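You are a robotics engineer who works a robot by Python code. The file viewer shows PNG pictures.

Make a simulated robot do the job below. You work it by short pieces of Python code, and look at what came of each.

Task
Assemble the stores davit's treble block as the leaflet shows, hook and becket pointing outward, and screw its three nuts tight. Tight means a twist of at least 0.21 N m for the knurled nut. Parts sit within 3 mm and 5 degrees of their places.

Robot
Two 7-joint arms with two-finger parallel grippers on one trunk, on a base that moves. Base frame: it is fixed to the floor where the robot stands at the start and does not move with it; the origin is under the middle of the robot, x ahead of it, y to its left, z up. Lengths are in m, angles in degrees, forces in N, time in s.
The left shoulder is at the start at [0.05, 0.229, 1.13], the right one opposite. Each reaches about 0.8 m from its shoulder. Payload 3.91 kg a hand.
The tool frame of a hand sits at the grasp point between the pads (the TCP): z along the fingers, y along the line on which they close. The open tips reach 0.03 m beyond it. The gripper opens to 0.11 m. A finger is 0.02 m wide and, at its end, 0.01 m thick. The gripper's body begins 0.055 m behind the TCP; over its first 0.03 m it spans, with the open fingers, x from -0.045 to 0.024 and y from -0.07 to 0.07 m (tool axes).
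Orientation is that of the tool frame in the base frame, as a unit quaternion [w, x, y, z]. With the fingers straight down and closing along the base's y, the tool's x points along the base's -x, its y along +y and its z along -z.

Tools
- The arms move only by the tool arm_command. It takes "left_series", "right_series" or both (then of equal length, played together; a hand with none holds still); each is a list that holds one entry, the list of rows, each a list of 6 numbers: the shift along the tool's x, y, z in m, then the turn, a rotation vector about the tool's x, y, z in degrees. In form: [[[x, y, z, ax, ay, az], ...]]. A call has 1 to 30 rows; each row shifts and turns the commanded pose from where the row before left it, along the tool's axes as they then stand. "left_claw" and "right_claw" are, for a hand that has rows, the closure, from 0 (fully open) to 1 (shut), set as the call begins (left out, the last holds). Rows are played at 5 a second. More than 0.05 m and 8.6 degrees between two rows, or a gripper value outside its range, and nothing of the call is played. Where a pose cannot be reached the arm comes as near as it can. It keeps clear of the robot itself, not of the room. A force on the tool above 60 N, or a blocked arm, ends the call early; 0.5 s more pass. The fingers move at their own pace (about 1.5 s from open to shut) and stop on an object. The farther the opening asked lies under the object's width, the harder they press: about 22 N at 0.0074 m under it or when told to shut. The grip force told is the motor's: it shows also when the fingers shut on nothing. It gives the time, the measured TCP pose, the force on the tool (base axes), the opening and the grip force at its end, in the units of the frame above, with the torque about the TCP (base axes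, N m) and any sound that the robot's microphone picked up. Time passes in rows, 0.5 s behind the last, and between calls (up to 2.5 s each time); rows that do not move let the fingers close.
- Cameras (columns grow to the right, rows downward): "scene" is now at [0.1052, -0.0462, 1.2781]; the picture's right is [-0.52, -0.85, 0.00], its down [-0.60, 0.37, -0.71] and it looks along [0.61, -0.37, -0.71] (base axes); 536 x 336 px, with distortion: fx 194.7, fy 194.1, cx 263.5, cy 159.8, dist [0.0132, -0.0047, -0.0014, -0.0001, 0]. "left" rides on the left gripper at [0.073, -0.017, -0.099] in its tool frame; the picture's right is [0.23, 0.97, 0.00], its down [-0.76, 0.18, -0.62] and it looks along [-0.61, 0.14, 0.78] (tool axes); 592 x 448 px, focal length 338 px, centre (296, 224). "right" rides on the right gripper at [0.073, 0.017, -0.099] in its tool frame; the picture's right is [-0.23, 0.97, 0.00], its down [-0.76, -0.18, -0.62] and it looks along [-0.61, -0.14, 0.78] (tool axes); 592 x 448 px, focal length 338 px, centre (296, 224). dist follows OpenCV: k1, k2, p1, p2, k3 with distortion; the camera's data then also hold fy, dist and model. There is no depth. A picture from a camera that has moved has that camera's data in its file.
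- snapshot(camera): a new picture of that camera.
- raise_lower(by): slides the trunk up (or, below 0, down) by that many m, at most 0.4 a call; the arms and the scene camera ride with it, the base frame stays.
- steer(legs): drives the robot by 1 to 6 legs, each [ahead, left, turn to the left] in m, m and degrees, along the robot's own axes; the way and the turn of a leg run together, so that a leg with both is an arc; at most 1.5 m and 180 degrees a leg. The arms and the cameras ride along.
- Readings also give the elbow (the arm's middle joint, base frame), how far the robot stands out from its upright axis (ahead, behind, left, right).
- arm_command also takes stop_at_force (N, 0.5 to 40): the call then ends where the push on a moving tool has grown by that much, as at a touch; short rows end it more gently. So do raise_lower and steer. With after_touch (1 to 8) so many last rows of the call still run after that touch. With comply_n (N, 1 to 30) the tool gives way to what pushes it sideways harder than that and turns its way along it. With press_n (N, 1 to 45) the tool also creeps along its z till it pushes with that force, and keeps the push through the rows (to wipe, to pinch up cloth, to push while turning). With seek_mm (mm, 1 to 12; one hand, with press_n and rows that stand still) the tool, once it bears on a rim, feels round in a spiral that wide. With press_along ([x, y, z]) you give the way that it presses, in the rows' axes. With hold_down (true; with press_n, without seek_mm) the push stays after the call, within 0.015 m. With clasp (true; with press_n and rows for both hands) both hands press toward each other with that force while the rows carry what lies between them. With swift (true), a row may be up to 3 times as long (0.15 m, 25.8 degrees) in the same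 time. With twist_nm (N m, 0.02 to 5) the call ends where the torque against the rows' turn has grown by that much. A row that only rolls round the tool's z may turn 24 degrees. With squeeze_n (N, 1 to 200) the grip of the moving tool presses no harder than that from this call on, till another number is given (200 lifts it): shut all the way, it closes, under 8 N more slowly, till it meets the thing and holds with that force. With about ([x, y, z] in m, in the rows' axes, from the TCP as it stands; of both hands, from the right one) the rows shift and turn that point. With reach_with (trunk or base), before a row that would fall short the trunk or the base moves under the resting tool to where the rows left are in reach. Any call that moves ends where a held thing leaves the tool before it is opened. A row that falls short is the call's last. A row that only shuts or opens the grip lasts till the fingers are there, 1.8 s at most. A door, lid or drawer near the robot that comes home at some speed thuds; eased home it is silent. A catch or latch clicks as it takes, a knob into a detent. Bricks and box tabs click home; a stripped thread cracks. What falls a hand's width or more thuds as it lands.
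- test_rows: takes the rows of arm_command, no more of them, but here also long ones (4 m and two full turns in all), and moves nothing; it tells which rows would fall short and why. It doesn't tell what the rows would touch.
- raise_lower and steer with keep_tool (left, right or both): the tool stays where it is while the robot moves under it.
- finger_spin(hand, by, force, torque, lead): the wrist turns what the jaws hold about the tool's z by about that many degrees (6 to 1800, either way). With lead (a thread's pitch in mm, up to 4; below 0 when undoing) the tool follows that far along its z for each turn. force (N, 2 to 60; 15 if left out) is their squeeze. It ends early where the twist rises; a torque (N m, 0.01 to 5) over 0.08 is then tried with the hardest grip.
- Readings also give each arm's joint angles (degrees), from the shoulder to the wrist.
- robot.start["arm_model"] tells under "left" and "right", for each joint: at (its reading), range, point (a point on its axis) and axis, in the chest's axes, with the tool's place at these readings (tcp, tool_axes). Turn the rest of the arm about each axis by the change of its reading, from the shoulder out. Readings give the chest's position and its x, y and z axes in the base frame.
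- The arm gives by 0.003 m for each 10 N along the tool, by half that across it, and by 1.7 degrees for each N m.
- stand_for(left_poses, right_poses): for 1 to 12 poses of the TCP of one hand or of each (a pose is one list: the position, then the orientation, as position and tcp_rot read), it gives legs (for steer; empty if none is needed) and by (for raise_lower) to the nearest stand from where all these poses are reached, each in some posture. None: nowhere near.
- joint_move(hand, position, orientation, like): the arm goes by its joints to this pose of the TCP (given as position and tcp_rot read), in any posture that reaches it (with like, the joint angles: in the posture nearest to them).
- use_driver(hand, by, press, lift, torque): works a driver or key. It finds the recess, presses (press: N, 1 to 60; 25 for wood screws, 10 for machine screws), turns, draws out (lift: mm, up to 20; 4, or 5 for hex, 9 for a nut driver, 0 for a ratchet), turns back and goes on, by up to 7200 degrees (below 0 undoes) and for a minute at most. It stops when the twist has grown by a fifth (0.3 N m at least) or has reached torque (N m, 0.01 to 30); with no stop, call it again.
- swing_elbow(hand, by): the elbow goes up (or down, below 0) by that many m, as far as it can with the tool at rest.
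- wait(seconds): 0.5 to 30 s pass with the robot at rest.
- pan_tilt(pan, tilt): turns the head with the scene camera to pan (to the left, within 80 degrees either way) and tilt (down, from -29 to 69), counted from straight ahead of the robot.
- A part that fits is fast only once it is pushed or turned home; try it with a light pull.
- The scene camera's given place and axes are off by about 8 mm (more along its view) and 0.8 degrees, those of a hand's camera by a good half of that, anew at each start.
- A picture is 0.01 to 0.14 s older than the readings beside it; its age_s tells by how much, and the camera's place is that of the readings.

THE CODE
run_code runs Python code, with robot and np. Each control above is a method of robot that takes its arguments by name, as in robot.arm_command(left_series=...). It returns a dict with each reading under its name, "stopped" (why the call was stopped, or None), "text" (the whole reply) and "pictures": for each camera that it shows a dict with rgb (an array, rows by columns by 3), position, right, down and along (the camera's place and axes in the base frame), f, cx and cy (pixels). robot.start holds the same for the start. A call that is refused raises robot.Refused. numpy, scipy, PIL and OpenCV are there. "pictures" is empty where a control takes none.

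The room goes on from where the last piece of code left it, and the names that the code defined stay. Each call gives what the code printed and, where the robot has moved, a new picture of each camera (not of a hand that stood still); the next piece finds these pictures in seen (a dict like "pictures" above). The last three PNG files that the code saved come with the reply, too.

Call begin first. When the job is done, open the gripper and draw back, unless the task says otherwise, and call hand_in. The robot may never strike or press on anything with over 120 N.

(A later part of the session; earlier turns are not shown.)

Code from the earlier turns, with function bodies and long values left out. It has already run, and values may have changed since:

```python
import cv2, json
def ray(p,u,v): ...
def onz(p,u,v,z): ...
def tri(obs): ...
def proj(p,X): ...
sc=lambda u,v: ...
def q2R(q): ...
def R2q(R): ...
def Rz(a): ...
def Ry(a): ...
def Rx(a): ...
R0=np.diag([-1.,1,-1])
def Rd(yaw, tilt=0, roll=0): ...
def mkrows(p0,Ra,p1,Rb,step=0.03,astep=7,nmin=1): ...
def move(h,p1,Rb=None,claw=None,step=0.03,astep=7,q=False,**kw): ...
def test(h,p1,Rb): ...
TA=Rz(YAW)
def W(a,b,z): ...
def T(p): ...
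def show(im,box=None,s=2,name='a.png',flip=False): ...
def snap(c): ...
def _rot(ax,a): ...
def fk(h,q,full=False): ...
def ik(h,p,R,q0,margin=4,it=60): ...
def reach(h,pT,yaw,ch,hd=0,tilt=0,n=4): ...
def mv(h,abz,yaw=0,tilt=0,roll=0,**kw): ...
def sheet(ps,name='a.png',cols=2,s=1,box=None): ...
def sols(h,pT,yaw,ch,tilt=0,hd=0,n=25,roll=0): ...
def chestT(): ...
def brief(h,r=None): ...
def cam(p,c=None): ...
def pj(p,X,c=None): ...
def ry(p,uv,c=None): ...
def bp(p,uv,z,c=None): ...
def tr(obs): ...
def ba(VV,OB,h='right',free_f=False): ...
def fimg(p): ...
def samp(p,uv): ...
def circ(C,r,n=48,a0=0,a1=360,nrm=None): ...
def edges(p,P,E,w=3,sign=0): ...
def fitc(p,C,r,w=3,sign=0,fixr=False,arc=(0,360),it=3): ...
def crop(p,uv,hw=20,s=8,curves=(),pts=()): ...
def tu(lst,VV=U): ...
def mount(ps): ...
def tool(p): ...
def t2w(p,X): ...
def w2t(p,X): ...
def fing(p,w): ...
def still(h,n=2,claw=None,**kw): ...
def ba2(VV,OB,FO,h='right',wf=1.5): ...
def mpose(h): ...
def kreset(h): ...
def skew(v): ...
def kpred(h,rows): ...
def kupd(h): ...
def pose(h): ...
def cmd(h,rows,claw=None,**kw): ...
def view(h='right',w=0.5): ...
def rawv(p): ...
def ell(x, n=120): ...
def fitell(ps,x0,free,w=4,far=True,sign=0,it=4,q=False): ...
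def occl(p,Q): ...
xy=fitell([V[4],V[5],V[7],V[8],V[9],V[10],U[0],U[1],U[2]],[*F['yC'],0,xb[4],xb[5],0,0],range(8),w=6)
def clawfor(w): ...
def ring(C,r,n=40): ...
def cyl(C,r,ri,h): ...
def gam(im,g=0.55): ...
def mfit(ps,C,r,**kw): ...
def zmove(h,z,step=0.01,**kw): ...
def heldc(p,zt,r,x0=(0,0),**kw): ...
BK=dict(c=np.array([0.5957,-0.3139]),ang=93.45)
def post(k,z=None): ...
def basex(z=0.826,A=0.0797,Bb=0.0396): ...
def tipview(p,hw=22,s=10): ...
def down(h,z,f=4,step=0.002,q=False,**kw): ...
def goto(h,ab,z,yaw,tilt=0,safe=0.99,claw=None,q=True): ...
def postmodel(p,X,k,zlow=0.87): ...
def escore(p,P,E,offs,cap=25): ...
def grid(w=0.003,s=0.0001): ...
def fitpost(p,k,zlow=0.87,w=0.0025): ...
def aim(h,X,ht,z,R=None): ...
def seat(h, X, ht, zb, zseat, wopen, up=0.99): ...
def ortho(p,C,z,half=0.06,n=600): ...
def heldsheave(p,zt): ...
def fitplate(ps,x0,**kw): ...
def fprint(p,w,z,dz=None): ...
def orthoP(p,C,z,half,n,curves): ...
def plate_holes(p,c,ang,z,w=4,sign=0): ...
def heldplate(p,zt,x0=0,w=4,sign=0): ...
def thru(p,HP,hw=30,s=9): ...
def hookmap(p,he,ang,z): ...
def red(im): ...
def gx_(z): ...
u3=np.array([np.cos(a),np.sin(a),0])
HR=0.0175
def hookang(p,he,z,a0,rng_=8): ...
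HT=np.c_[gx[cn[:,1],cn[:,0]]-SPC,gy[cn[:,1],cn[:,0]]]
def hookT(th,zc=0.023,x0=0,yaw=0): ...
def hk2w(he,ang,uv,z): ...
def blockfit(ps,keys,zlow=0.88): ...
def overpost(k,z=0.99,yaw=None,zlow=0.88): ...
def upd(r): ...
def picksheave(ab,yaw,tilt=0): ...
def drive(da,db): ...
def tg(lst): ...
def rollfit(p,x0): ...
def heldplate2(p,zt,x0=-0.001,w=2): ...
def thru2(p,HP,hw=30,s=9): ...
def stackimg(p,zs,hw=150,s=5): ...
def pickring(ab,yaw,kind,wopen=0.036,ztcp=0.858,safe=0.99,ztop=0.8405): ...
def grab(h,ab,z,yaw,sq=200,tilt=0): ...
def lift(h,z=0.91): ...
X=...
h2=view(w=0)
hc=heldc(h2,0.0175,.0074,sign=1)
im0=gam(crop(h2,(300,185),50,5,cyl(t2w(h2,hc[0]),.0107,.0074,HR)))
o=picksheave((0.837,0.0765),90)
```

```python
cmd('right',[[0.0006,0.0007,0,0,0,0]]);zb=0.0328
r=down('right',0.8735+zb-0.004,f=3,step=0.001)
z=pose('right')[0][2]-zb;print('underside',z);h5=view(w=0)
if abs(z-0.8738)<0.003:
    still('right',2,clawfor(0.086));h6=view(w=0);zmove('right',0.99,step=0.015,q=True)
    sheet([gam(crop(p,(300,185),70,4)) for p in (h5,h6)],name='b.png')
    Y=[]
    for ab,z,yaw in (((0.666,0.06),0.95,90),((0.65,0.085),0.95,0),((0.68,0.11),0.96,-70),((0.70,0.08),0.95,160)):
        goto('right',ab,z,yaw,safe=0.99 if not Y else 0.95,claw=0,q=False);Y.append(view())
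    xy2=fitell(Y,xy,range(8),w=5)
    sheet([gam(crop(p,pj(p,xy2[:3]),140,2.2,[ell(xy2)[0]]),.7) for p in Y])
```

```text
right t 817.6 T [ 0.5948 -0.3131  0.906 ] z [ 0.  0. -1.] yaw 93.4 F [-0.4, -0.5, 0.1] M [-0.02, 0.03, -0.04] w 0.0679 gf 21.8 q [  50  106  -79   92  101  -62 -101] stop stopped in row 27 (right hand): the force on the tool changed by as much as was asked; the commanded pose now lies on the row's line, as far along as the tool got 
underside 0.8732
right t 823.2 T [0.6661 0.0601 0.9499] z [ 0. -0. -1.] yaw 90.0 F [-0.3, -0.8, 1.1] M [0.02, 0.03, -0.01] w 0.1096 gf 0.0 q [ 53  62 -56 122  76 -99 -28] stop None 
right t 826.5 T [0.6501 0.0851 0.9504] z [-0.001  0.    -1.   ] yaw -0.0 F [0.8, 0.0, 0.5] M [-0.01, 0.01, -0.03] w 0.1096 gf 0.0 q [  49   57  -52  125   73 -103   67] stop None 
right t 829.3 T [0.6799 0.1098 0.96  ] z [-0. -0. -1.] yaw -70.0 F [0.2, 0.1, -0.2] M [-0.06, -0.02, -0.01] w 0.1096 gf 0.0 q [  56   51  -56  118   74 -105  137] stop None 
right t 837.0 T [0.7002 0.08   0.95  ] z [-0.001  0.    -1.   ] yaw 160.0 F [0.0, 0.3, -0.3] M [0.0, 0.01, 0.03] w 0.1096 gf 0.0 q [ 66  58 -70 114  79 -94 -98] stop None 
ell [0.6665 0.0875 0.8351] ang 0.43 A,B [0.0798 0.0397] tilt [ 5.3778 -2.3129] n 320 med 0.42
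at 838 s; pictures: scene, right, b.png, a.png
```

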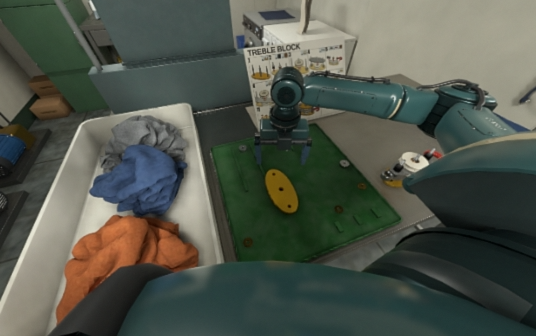

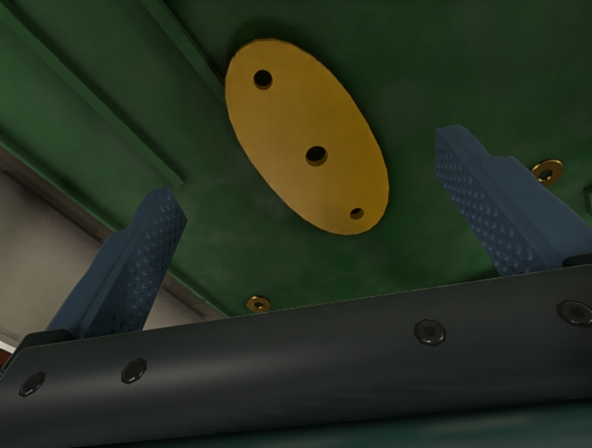

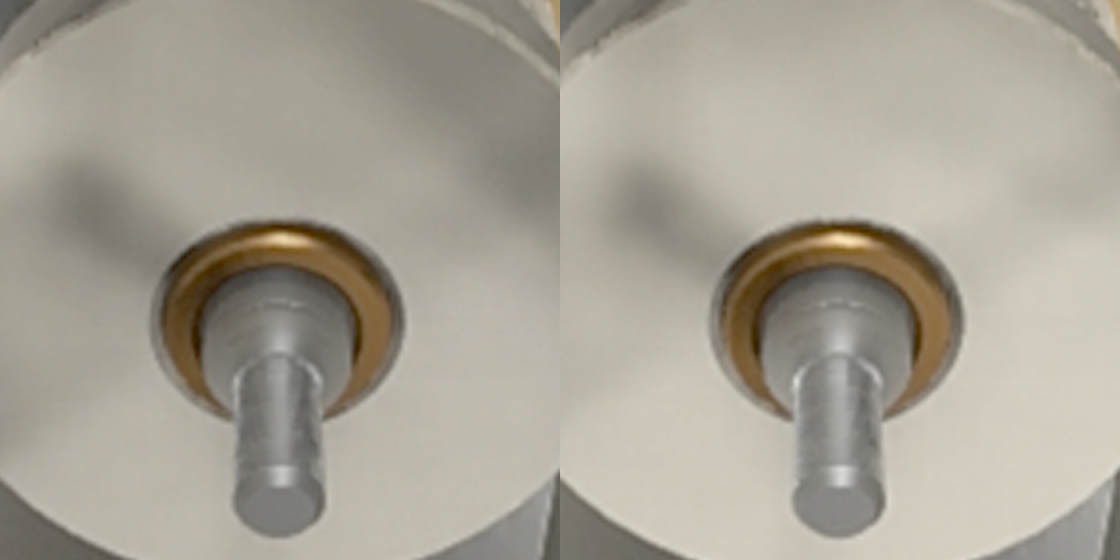

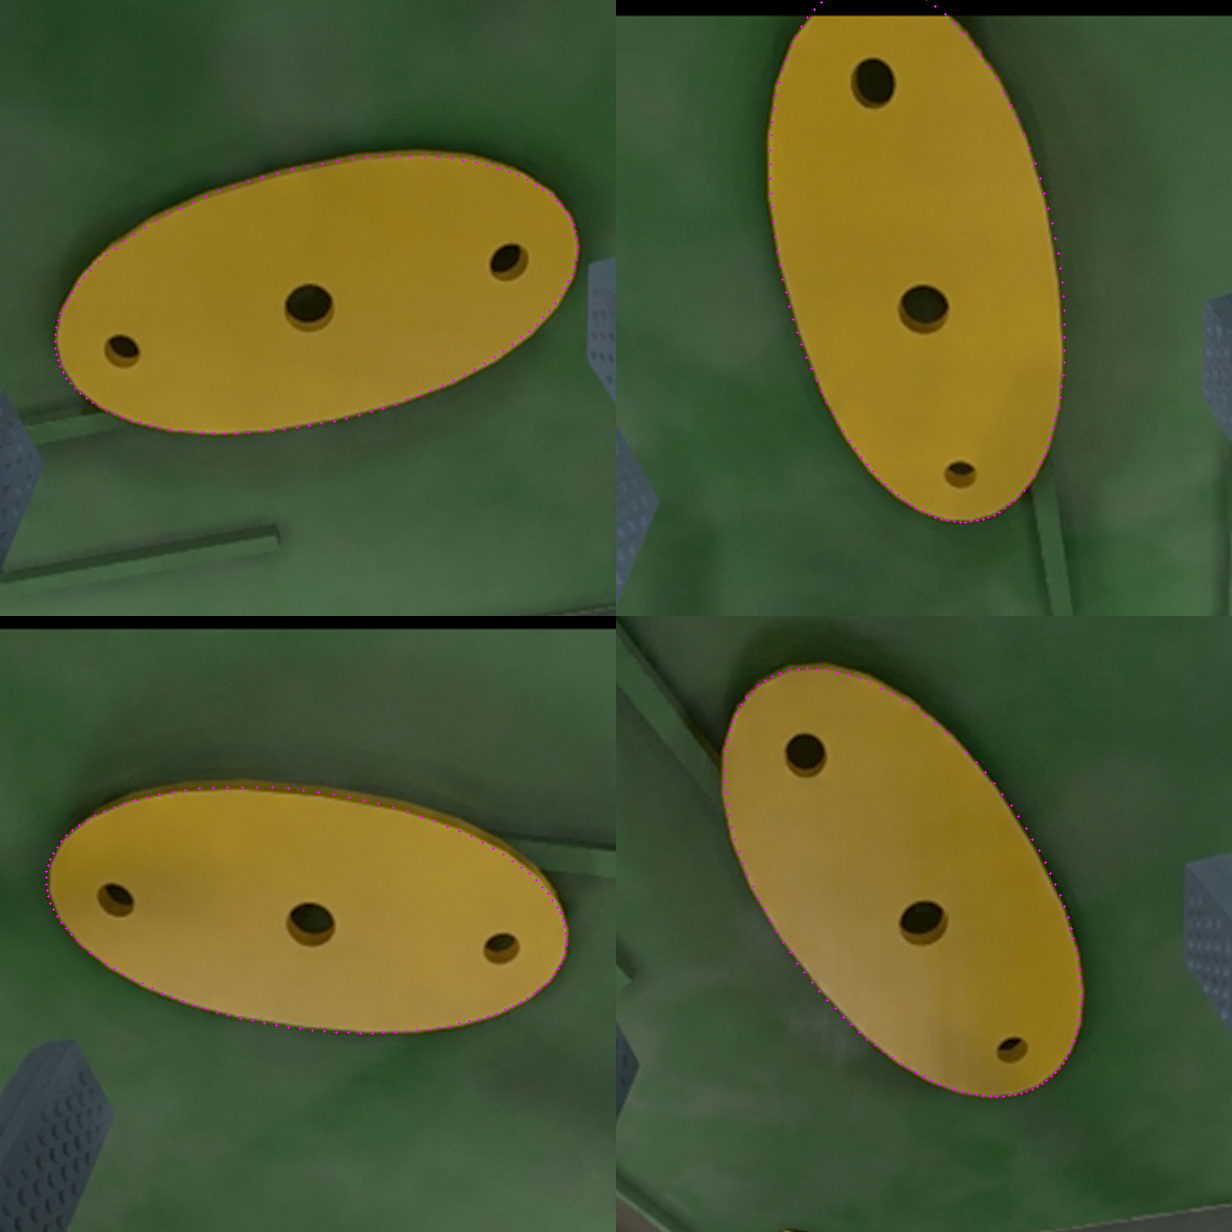

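```python
Rp=ell(xy2)[2];Rt=TA@Rp@R0;nrm=Rp[:,2]
mv('right',(0.68,0.08,0.95),80,q=True);mv('right',(0.67,0.085,0.94),10,q=True,claw=clawfor(0.092))
move('right',TA@(xy2[:3]+nrm*0.05),Rt);pa=view()
x=fitell([pa],xy2,[0,1,3],w=4,far=False);Rp=ell(x)[2];Rt=TA@Rp@R0
move('right',TA@(x[:3]+nrm*0.036),Rt,q=True)
r=cmd('right',[[0,0,0.001,0,0,0]]*13,stop_at_force=2.5);brief('right')
if r['stopped']: cmd('right',[[0,0,-0.0004,0,0,0]])
ZY=float((T(pose('right')[0])-x[:3])@nrm);print('top face at tool z',ZY)
if ZY<0.027:
    still('right',4,1.0,squeeze_n=200);brief('right');p1=view(w=0)
    if lift('right',0.92):
        mv('right',(0.66,0.08,0.93),0,step=0.005,astep=2);p2=view()
        HP=heldplate2(p2,ZY,0,w=3);heldplate2(p1,ZY,0,w=3)
        sheet([gam(p1['rgb'],.7),gam(p2['rgb'],.7)],s=1.4)
```

```text
right t 843.6 T [0.6646 0.0828 0.8848] z [ 0.041  0.093 -0.995] yaw 0.5 F [0.9, -0.6, 0.2] M [-0.04, 0.0, 0.0] w 0.0917 gf 0.1 q [ 49  62 -65 121  68 -83  63] stop None 
ell [0.6671 0.087  0.8351] ang 0.85 A,B [0.0798 0.0397] tilt [ 5.3778 -2.3129] n 85 med 0.26
right t 847.9 T [0.6661 0.0849 0.8594] z [ 0.04   0.094 -0.995] yaw 0.9 F [-0.3, 0.1, 0.1] M [0.0, -0.01, -0.01] w 0.092 gf 0.1 q [ 47  60 -66 118  65 -81  62] stop stopped in row 13 (right hand): the force on the tool changed by as much as was asked; the commanded pose now lies on the row's line, as far along as the tool got 
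top face at tool z 0.024493308459616742
right t 849.6 T [0.666  0.085  0.8595] z [ 0.04   0.094 -0.995] yaw 0.9 F [-0.3, 0.5, -0.5] M [-0.02, 0.01, 0.0] w 0.0774 gf 21.9 q [ 46  61 -66 118  65 -80  62] stop None 
right t 857.4 T [0.66 0.08 0.93] z [ 0.  0. -1.] yaw 0.0 F [-0.6, 0.0, -6.1] M [0.01, -0.04, -0.01] w 0.0774 gf 21.6 q [ 55  60 -62 122  74 -96  66] stop None 
   [58.51 -0.2  24.49] q 0.86
   [-0.93 -0.2  24.49] q 1.00
   [-59.57  -0.37  24.49] q 0.98
plate in tool [-0.9  -0.25 24.44] yaw,pitch [ 0.17 -0.77]
   [58.48 -0.16 24.52] q 0.95
   [-0.99 -0.18 24.52] q 1.00
   [-59.56  -0.34  24.46] q 0.92
plate in tool [-0.91 -0.21 24.39] yaw,pitch [ 0.18 -0.81]
at 858 s; pictures: scene, right, a.png
```

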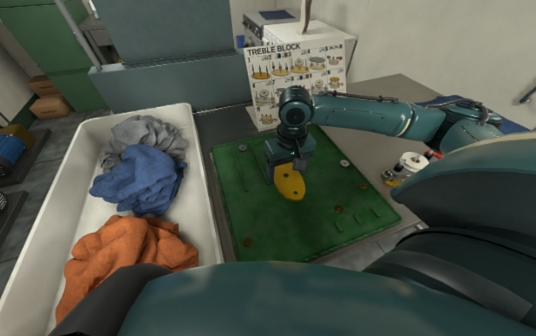

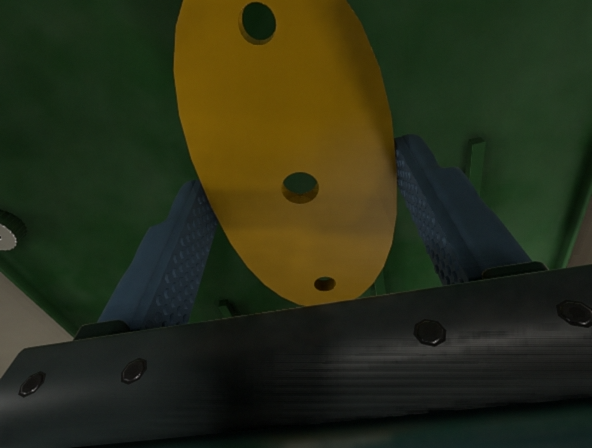

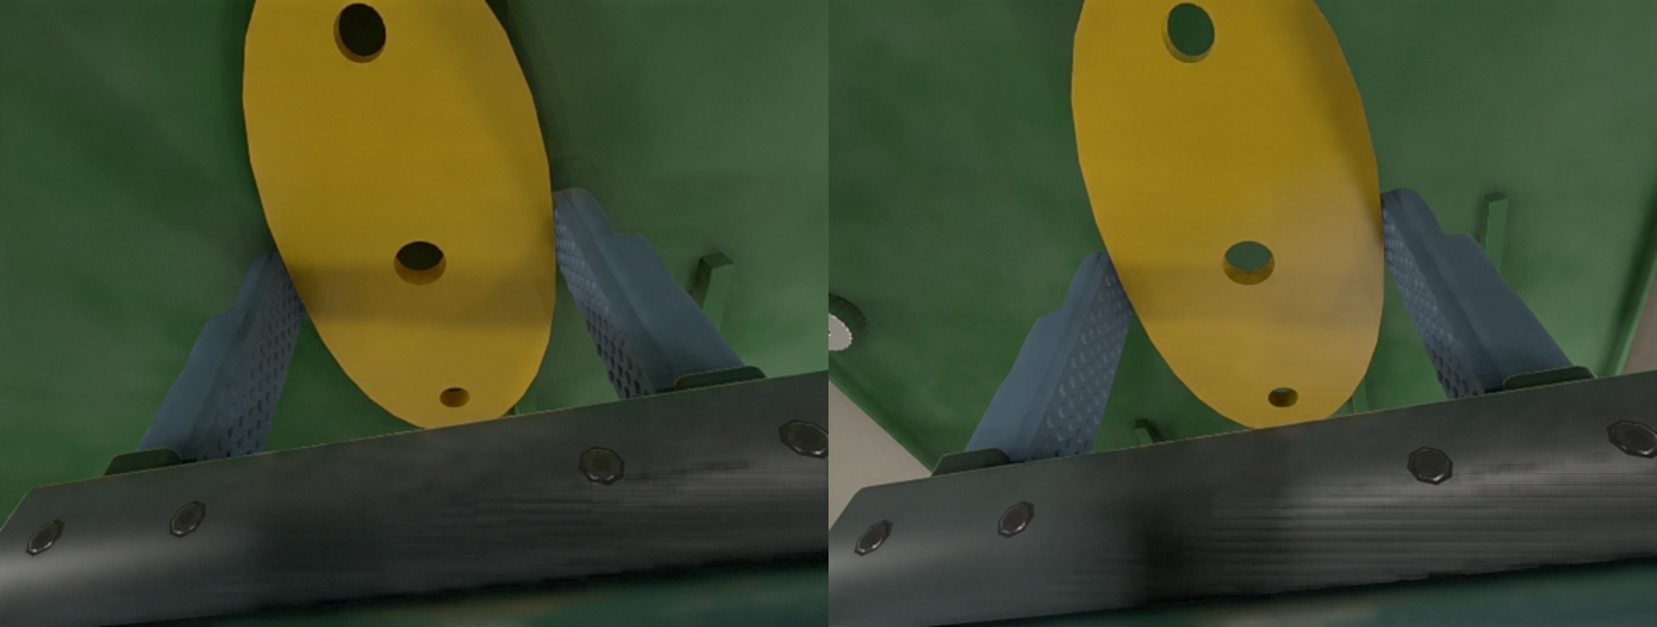

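```python
zmove('right',0.975,step=0.008,q=True)
BK['c']=np.array([0.5951,-0.3136])
mv('right',(0.63,-0.12,0.975),50,step=0.015,astep=5,q=True)
mv('right',(*post('C')[:2],0.975),BK['ang']+0.15,step=0.015,astep=5);print('meas',T(mpose('right')[0]))
p2=view();HP=heldplate2(p2,ZY,-0.001,w=3)
aim('right',post('C'),HP[1],0.965);aim('right',post('C'),HP[1],0.955);brief('right');print('meas',T(mpose('right')[0]))
h3=view();sheet(thru2(h3,HP),cols=3)
```

```text
right t 865.8 T [ 0.5951 -0.3136  0.975 ] z [-0.  0. -1.] yaw 93.5 F [0.8, -0.2, -5.4] M [0.02, 0.04, 0.0] w 0.0774 gf 21.8 q [  54  111  -72   94  101  -73 -101] stop None 
meas [ 0.594  -0.3153  0.9747]
   [58.48 -0.17 24.49] q 0.97
   [-0.84 -0.15 24.49] q 1.00
   [-59.61  -0.35  24.49] q 0.97
plate in tool [-0.98 -0.25 24.7 ] yaw,pitch [ 0.15 -0.57]
right t 867.7 T [ 0.5949 -0.3146  0.955 ] z [-0.  0. -1.] yaw 93.5 F [0.5, 0.1, -5.9] M [-0.02, 0.08, 0.03] w 0.0774 gf 21.9 q [  54  110  -75   94  101  -70 -101] stop None 
meas [ 0.5934 -0.3152  0.9555]
at 868 s; pictures: scene, right, a.png
```

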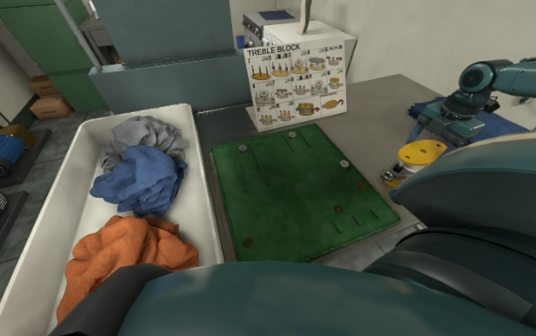

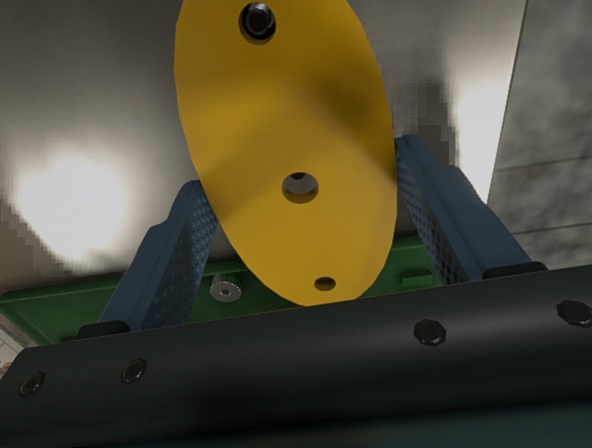

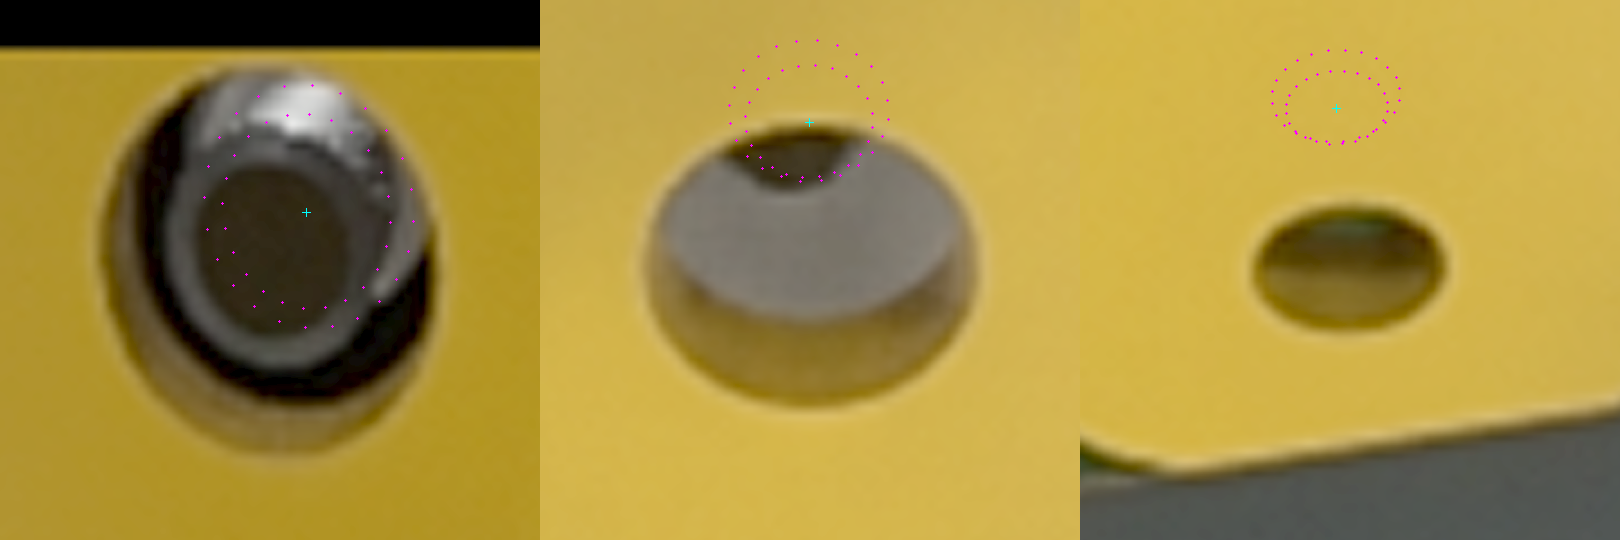

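```python
cmd('right',[[-0.0004,-0.00055,0,0,0,0]]*2)
r=down('right',0.941,f=3,step=0.0015);h4=view(w=0)
sheet(thru2(h4,HP),cols=3)
if not r['stopped']: r=down('right',0.918,f=6,step=0.001)
print('underside',pose('right')[0][2]-0.0325)
```

```text
right t 871.1 T [ 0.596  -0.3137  0.941 ] z [-0.  0. -1.] yaw 93.5 F [-0.1, 0.9, -6.6] M [0.01, -0.01, 0.0] w 0.0774 gf 22.5 q [  53  108  -76   93  101  -68 -101] stop None 
right t 876.0 T [ 0.596  -0.3137  0.9239] z [-0.  0. -1.] yaw 93.5 F [0.1, 0.7, -5.2] M [0.0, -0.02, 0.02] w 0.0774 gf 21.9 q [  52  107  -78   92  100  -65 -101] stop stopped in row 22 (right hand): the force on the tool changed by as much as was asked; the commanded pose now lies on the row's line, as far along as the tool got 
underside 0.8914000000000001
at 876 s; pictures: scene, right, a.png
```

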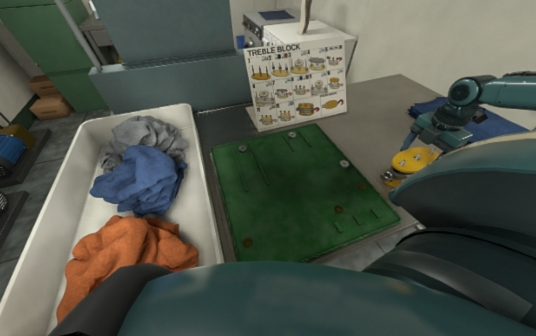

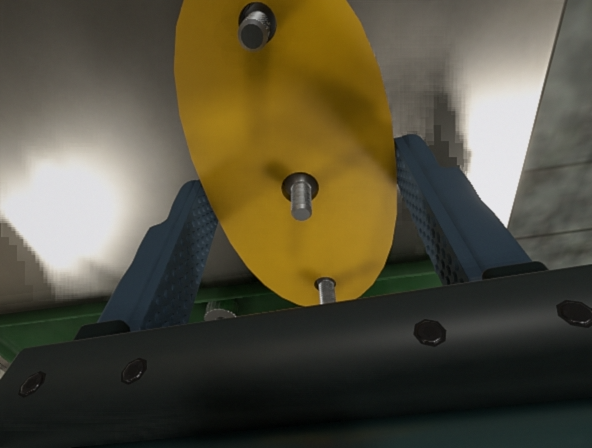

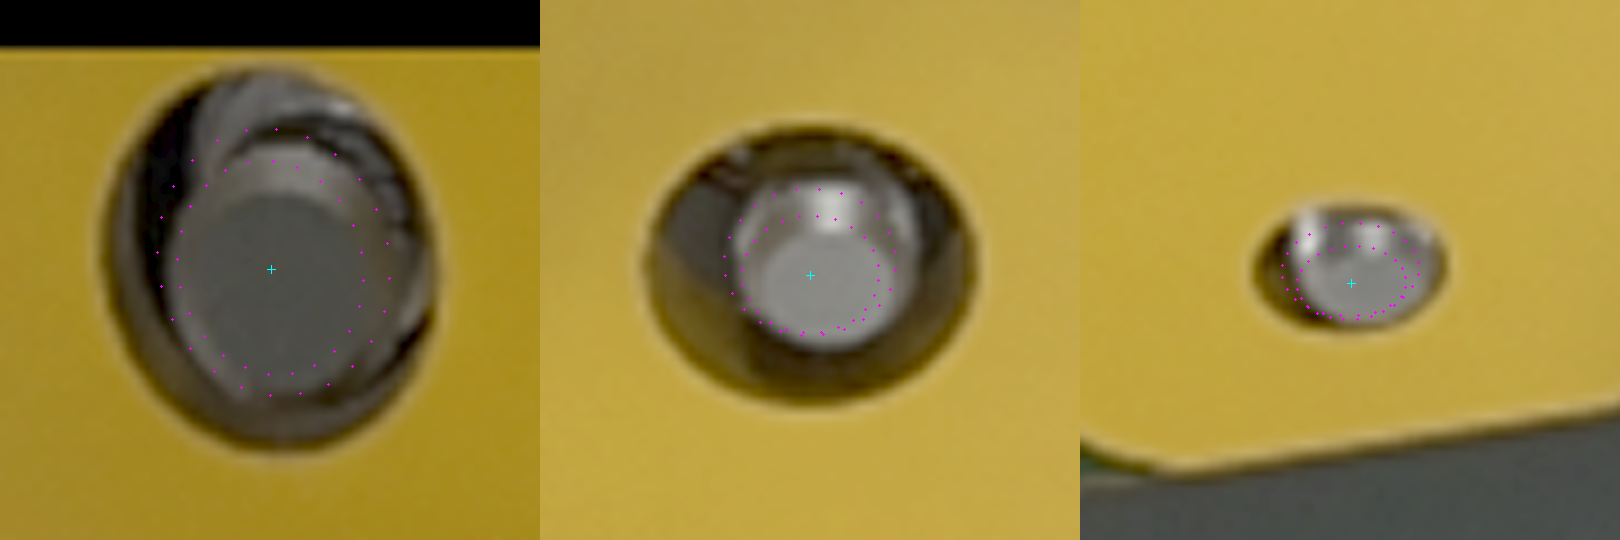

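```python
cmd('right',[[0,0,0.001,0,0,0]]*2+[[0]*6]*2);brief('right')
still('right',2,clawfor(0.098));zmove('right',0.99,step=0.015,q=True);pc=view()
mv('right',(0.58,-0.39,0.99),0,claw=0,q=True);pa=view()
mv('right',(0.57,-0.25,0.99),0,q=True);pb=view()
mv('right',(0.51,-0.31,0.96),0,28);s1=view()
blockfit([pc,pa,pb,s1],['CL','RC','CL','LCR'],0.92)
print(hookang(pa,post('R'),0.858,BK['ang']-180),BK['ang']-180)
sheet([orthoP(pa,post('R')+[0,-.03,0],0.858,0.07,700,[hk2w(post('R'),BK['ang']-180,HT,0.857)]),orthoP(pb,post('L')+[0,0,0],0.868,0.07,700,[ring(post('L',0.867)+u3*.0304,.0145)])],name='b.png')
show(stackimg(s1,[0.850,0.873],170,4.5)[300:-300],s=1)
```

```text
right t 876.8 T [ 0.5954 -0.3138  0.9234] z [-0. -0. -1.] yaw 93.5 F [-0.3, -0.1, -1.4] M [0.02, -0.03, 0.01] w 0.0774 gf 21.1 q [  52  107  -78   92  101  -65 -102] stop None 
right t 886.8 T [ 0.5101 -0.3101  0.9598] z [ 0.47   0.001 -0.883] yaw 0.0 F [-0.4, -0.1, 0.8] M [0.01, 0.03, -0.01] w 0.1099 gf 0.1 q [ 69 136 -99 112 112 -38 -30] stop None 
  C [ 0.5959 -0.312 ] [0.8 1.6]
  L [ 0.5923 -0.2531] [0.7 1.1]
  R [ 0.5974 -0.3738] [-1.2 -0.8]
  C [ 0.5926 -0.3159] [-2.5 -2.3]
  C [ 0.5941 -0.3124] [-1.   1.2]
  L [ 0.5906 -0.2532] [-1.  1.]
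  L [ 0.591  -0.2545] [-0.6 -0.3]
  C [ 0.5941 -0.3139] [-1.  -0.3]
  R [ 0.5961 -0.3726] [-2.5  0.4]
(np.float64(0.7565681307250948), np.float64(-87.1)) -86.6
at 887 s; pictures: scene, right, b.png, a.png
```

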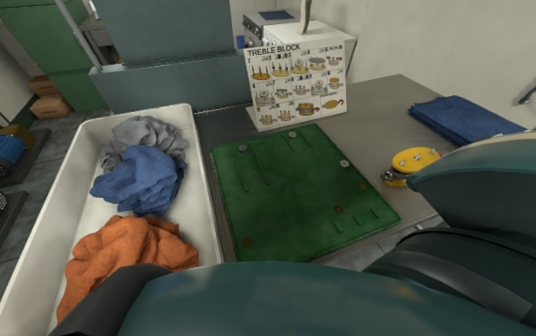

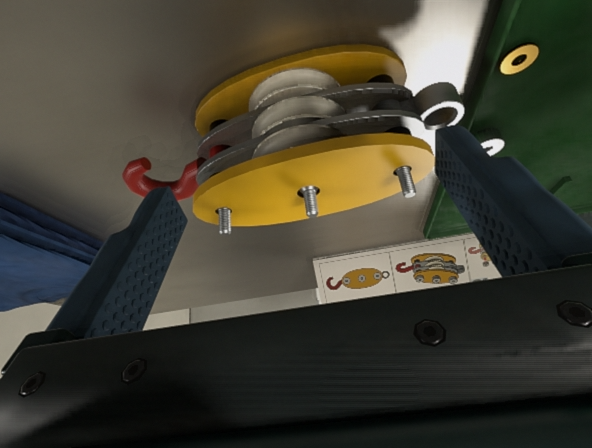

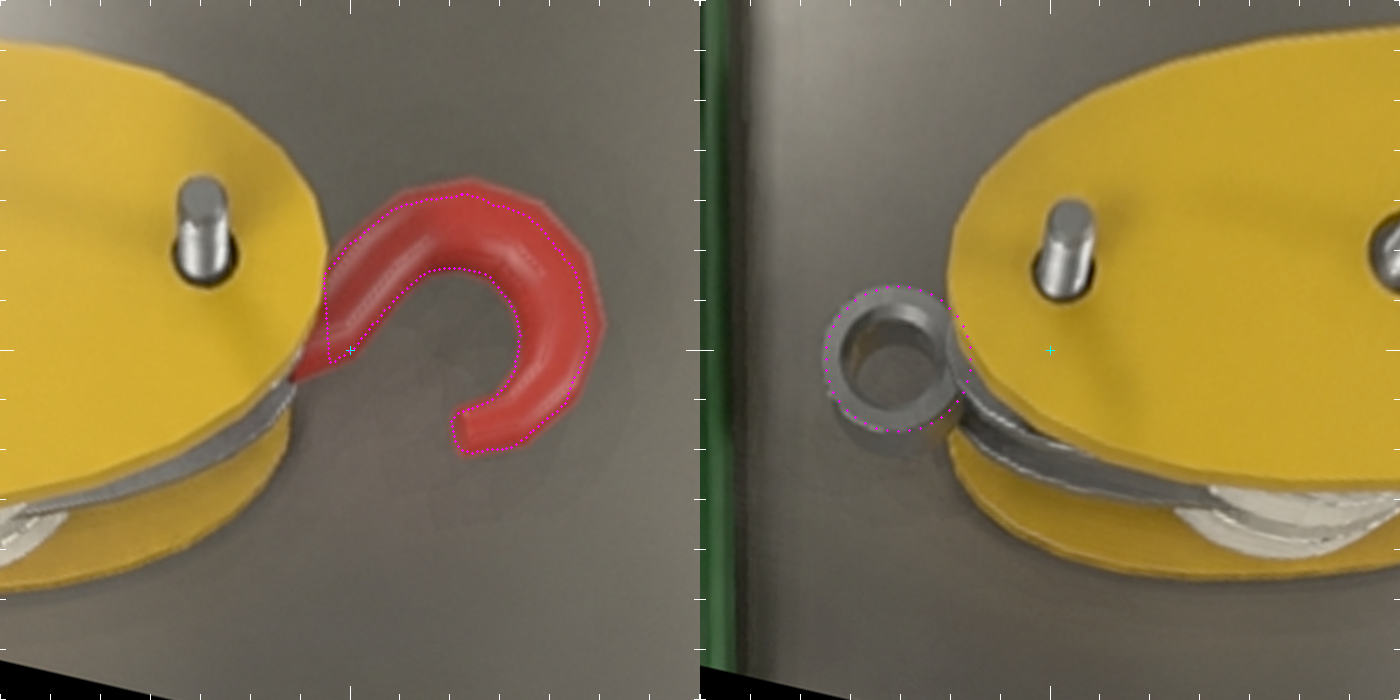

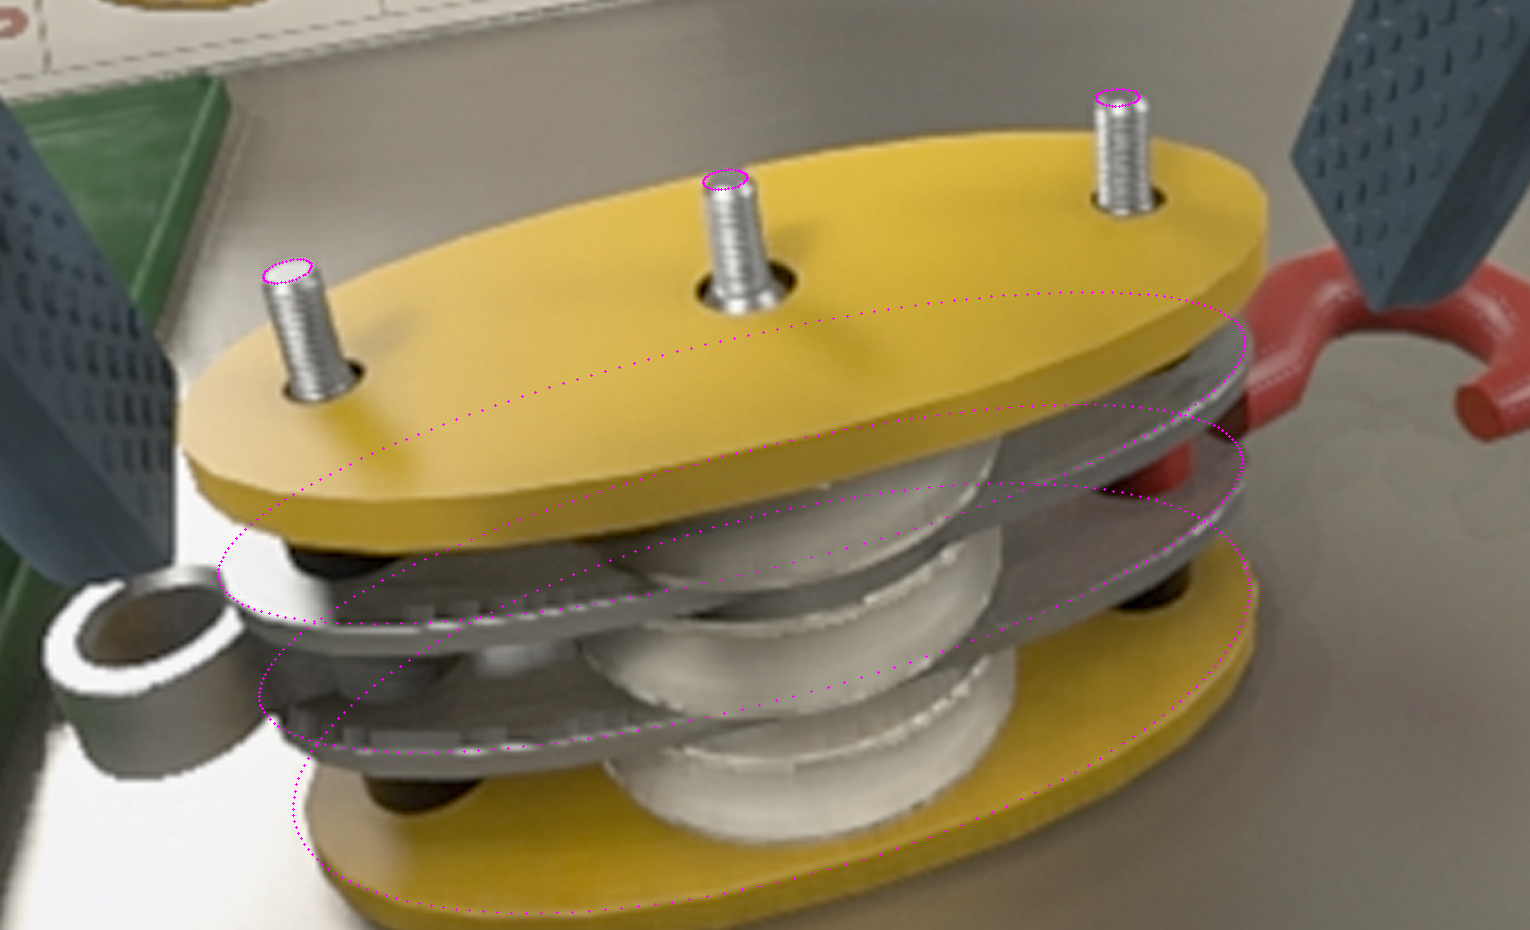

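```python
mv('right',(0.56,-0.28,1.0),20,0)
r=goto('right',(0.5563,-0.0433),0.90,90,claw=clawfor(0.04),q=False)
pa=view()
show(gam(pa['rgb'],.8),s=1.5)
C=np.array([0.5563,-0.0433,0.8255])
o=fitc(pa,C,0.01175,5);print(o);o=fitc(pa,o[0],o[1],2);print(o)
oi=fitc(pa,o[0],0.0043,2);print(oi)
sheet([gam(crop(pa,pj(pa,C),40,8,[ring(o[0],o[1]),ring(oi[0],oi[1])])),gam(crop(pa,pj(pa,C),40,8))],name='b.png')
```

```text
right t 888.6 T [ 0.5604 -0.2801  0.9999] z [-0.001  0.    -1.   ] yaw 20.0 F [0.9, 1.0, -0.1] M [0.0, 0.01, 0.0] w 0.1099 gf 0.1 q [ 50 120 -69 106 105 -71 -24] stop None 
right t 892.3 T [ 0.5565 -0.0434  0.8998] z [ 0.    -0.001 -1.   ] yaw 90.0 F [0.5, 0.5, 0.3] M [-0.01, -0.01, 0.0] w 0.0396 gf 0.1 q [ 39  96 -67 138  72 -68 -35] stop None 
(array([ 0.5564, -0.0433,  0.8255]), np.float64(0.011739065963494987), 0.9375)
(array([ 0.5564, -0.0433,  0.8255]), np.float64(0.011744456566452675), 0.953125)
(array([ 0.5562, -0.0434,  0.8255]), np.float64(0.004454615926958158), 0.921875)
at 893 s; pictures: scene, right, a.png, b.png
```

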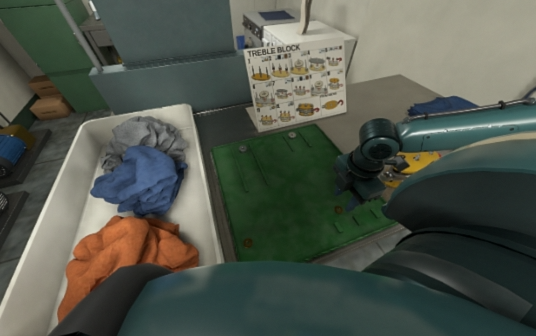

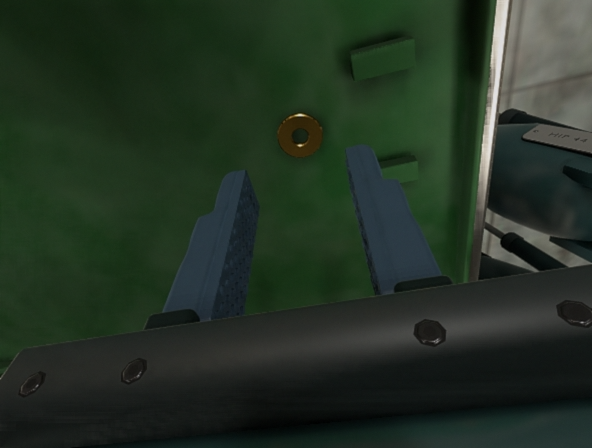

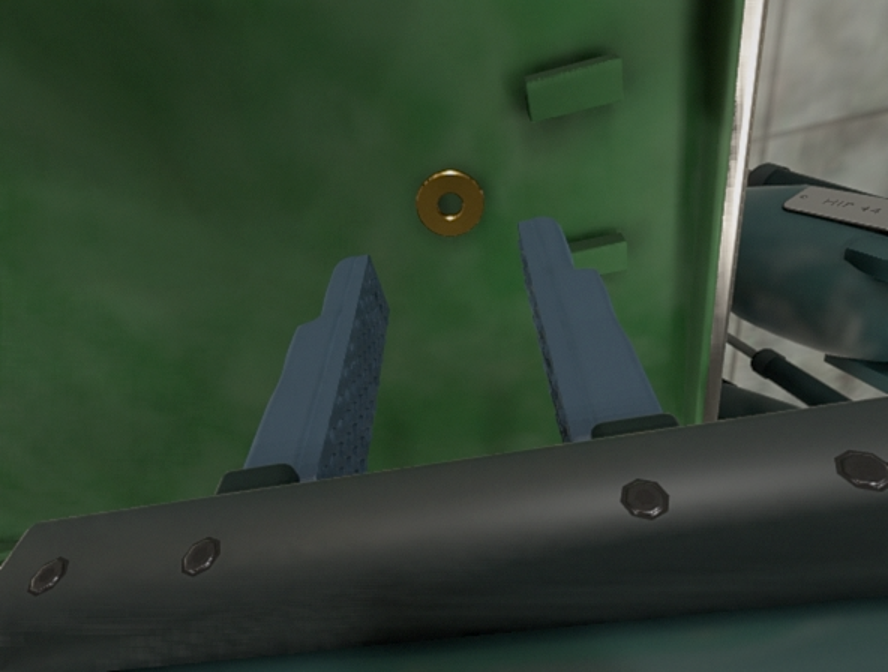

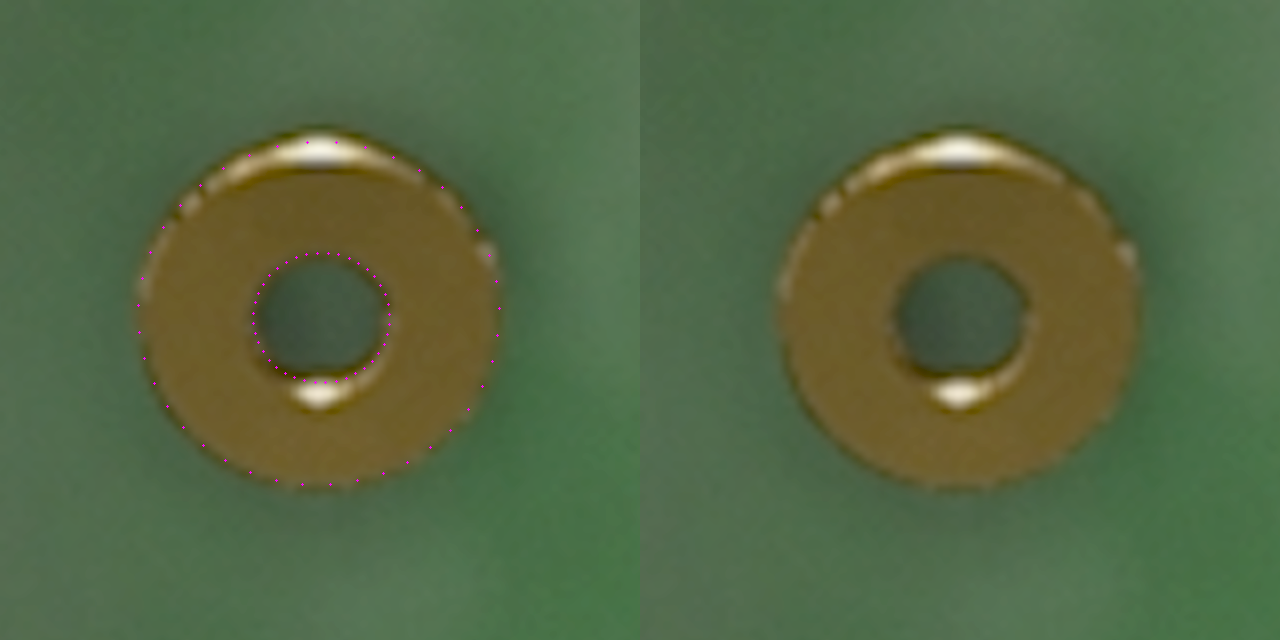

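```python
print(bp(pa,[380,165],0.8315),bp(pa,[351,52],0.8315))
still('right',2,clawfor(0.033))
mv('right',(0.5564,-0.0433,0.865),90,q=True,step=0.008)
r=down('right',0.849,f=2.5,step=0.001)
pb=view()
print(mpose('right')[0][2])
sheet([gam(crop(pb,pj(pb,C),60,5)),gam(crop(pb,pj(pb,C),60,5,[ring(C,.01175),fprint(pb,.033,0.8235)]))],name='b.png')
```

```text
[ 0.5177 -0.0204  0.8315] [ 0.5258 -0.0782  0.8315]
right t 898.0 T [ 0.5563 -0.0435  0.8549] z [-0. -0. -1.] yaw 90.0 F [0.2, -0.7, 0.8] M [0.0, 0.02, 0.03] w 0.0328 gf 0.1 q [ 34  91 -70 133  64 -64 -33] stop stopped in row 13 (right hand): the force on the tool changed by as much as was asked; the commanded pose now lies on the row's line, as far along as the tool got 
0.8549
at 899 s; pictures: scene, right, b.png
```

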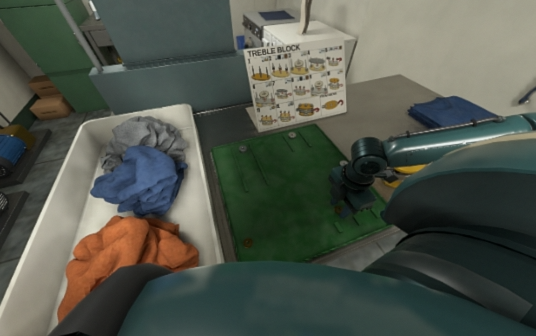

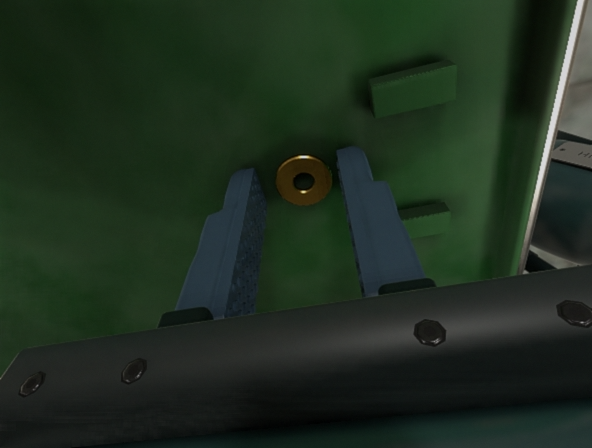

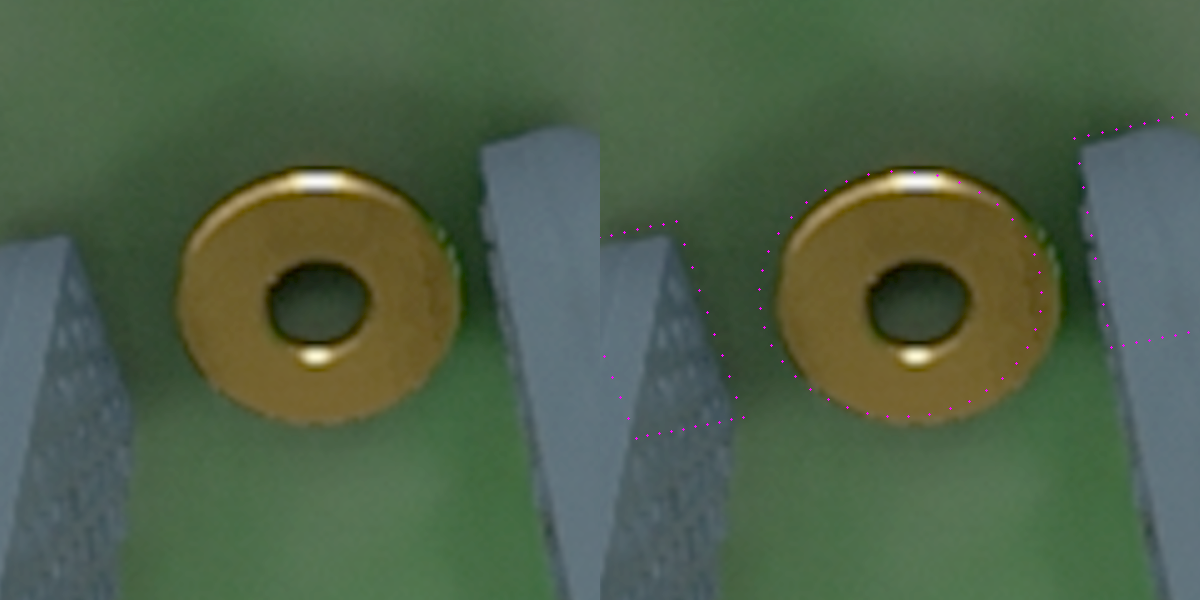

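```python
cmd('right',[[0,0.001,0,0,0,0]]+[[0]*6],None)
still('right',5,1.0,squeeze_n=200);brief('right')
pc=view()
ok=lift('right',0.89);brief('right')
pd=view()
X=t2w(pd,[0,0,.028])
sheet([gam(crop(pc,pj(pc,t2w(pc,[0,0,.028])),50,6)),gam(crop(pd,pj(pd,X),50,6,[ring(X,.01175)]))],name='b.png')
```

```text
right t 900.6 T [ 0.5552 -0.0435  0.854 ] z [-0. -0. -1.] yaw 90.0 F [-0.5, -0.1, 1.0] M [0.01, -0.03, -0.02] w 0.0228 gf 21.9 q [ 34  91 -71 134  64 -64 -33] stop None 
right t 907.0 T [ 0.5556 -0.0437  0.8901] z [ 0.    -0.001 -1.   ] yaw 90.0 F [0.3, -0.2, 0.3] M [0.01, -0.01, 0.02] w 0.0228 gf 22.1 q [ 37  95 -67 137  70 -67 -35] stop None
at 907 s; pictures: scene, right, b.png
```

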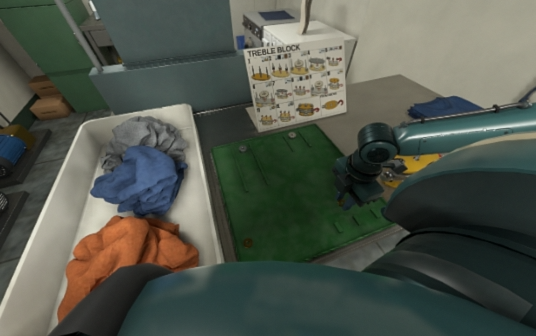

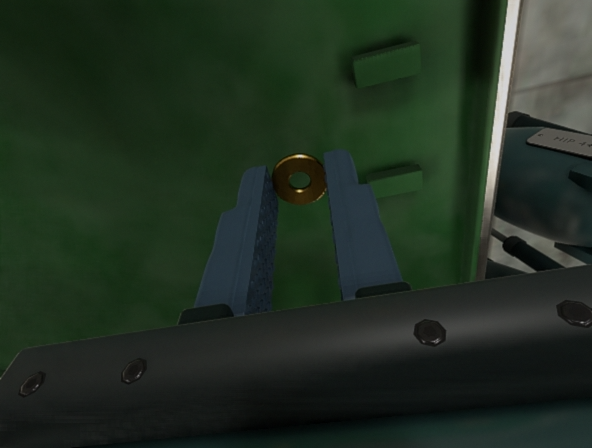

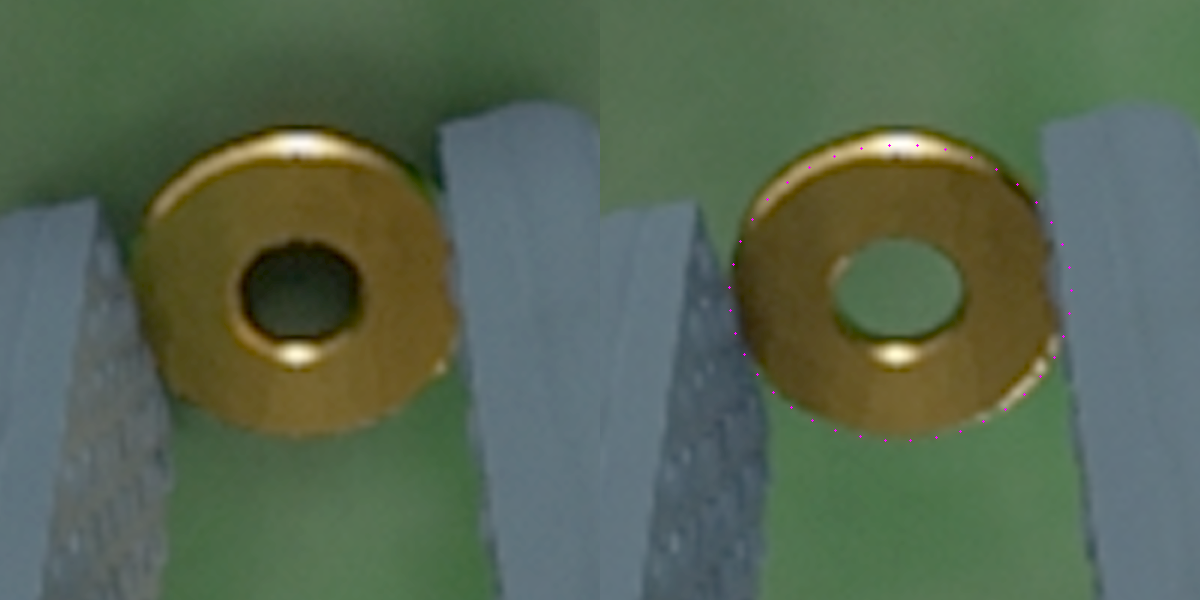

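```python
for zt in (0.0285,0.029,0.0295):
    print(zt,heldc(pd,zt,0.0043,w=3))
hc=heldc(pd,0.029,0.0043,w=3)[0]
r=goto('right',post('R')[:2],0.975,93.4,safe=0.975)
h2=view();brief('right')
X,im=fitpost(h2,'R',0.92);print(X,(X-post('R'))*1000)
hc2=heldc(h2,0.029,0.0043,w=3);print(hc2)
sheet([im,gam(crop(h2,pj(h2,t2w(h2,[0,0,.029])),27.5,8,[ring(t2w(h2,hc),.0043)]),.8)],name='b.png')
```

```text
0.0285 (array([ 0.0003, -0.0002,  0.0285]), np.float64(0.00430639723147488), 0.765625)
0.029 (array([-0.    , -0.0002,  0.029 ]), np.float64(0.004325072430354564), 0.78125)
0.0295 (array([-0.0003, -0.0003,  0.0295]), np.float64(0.004343349267316438), 0.75)
right t 911.5 T [ 0.5984 -0.3734  0.975 ] z [ 0.     0.001 -1.   ] yaw 93.4 F [-0.3, -0.3, 0.3] M [0.01, 0.0, -0.02] w 0.0228 gf 22.0 q [  47  107  -69   78  106  -73 -114] stop None 
[ 0.599  -0.3726  0.9167] [0.4 0.4 0. ]
(array([ 0.0003, -0.0001,  0.029 ]), np.float64(0.00412878298079198), 0.9375)
at 911 s; pictures: scene, right, b.png
```

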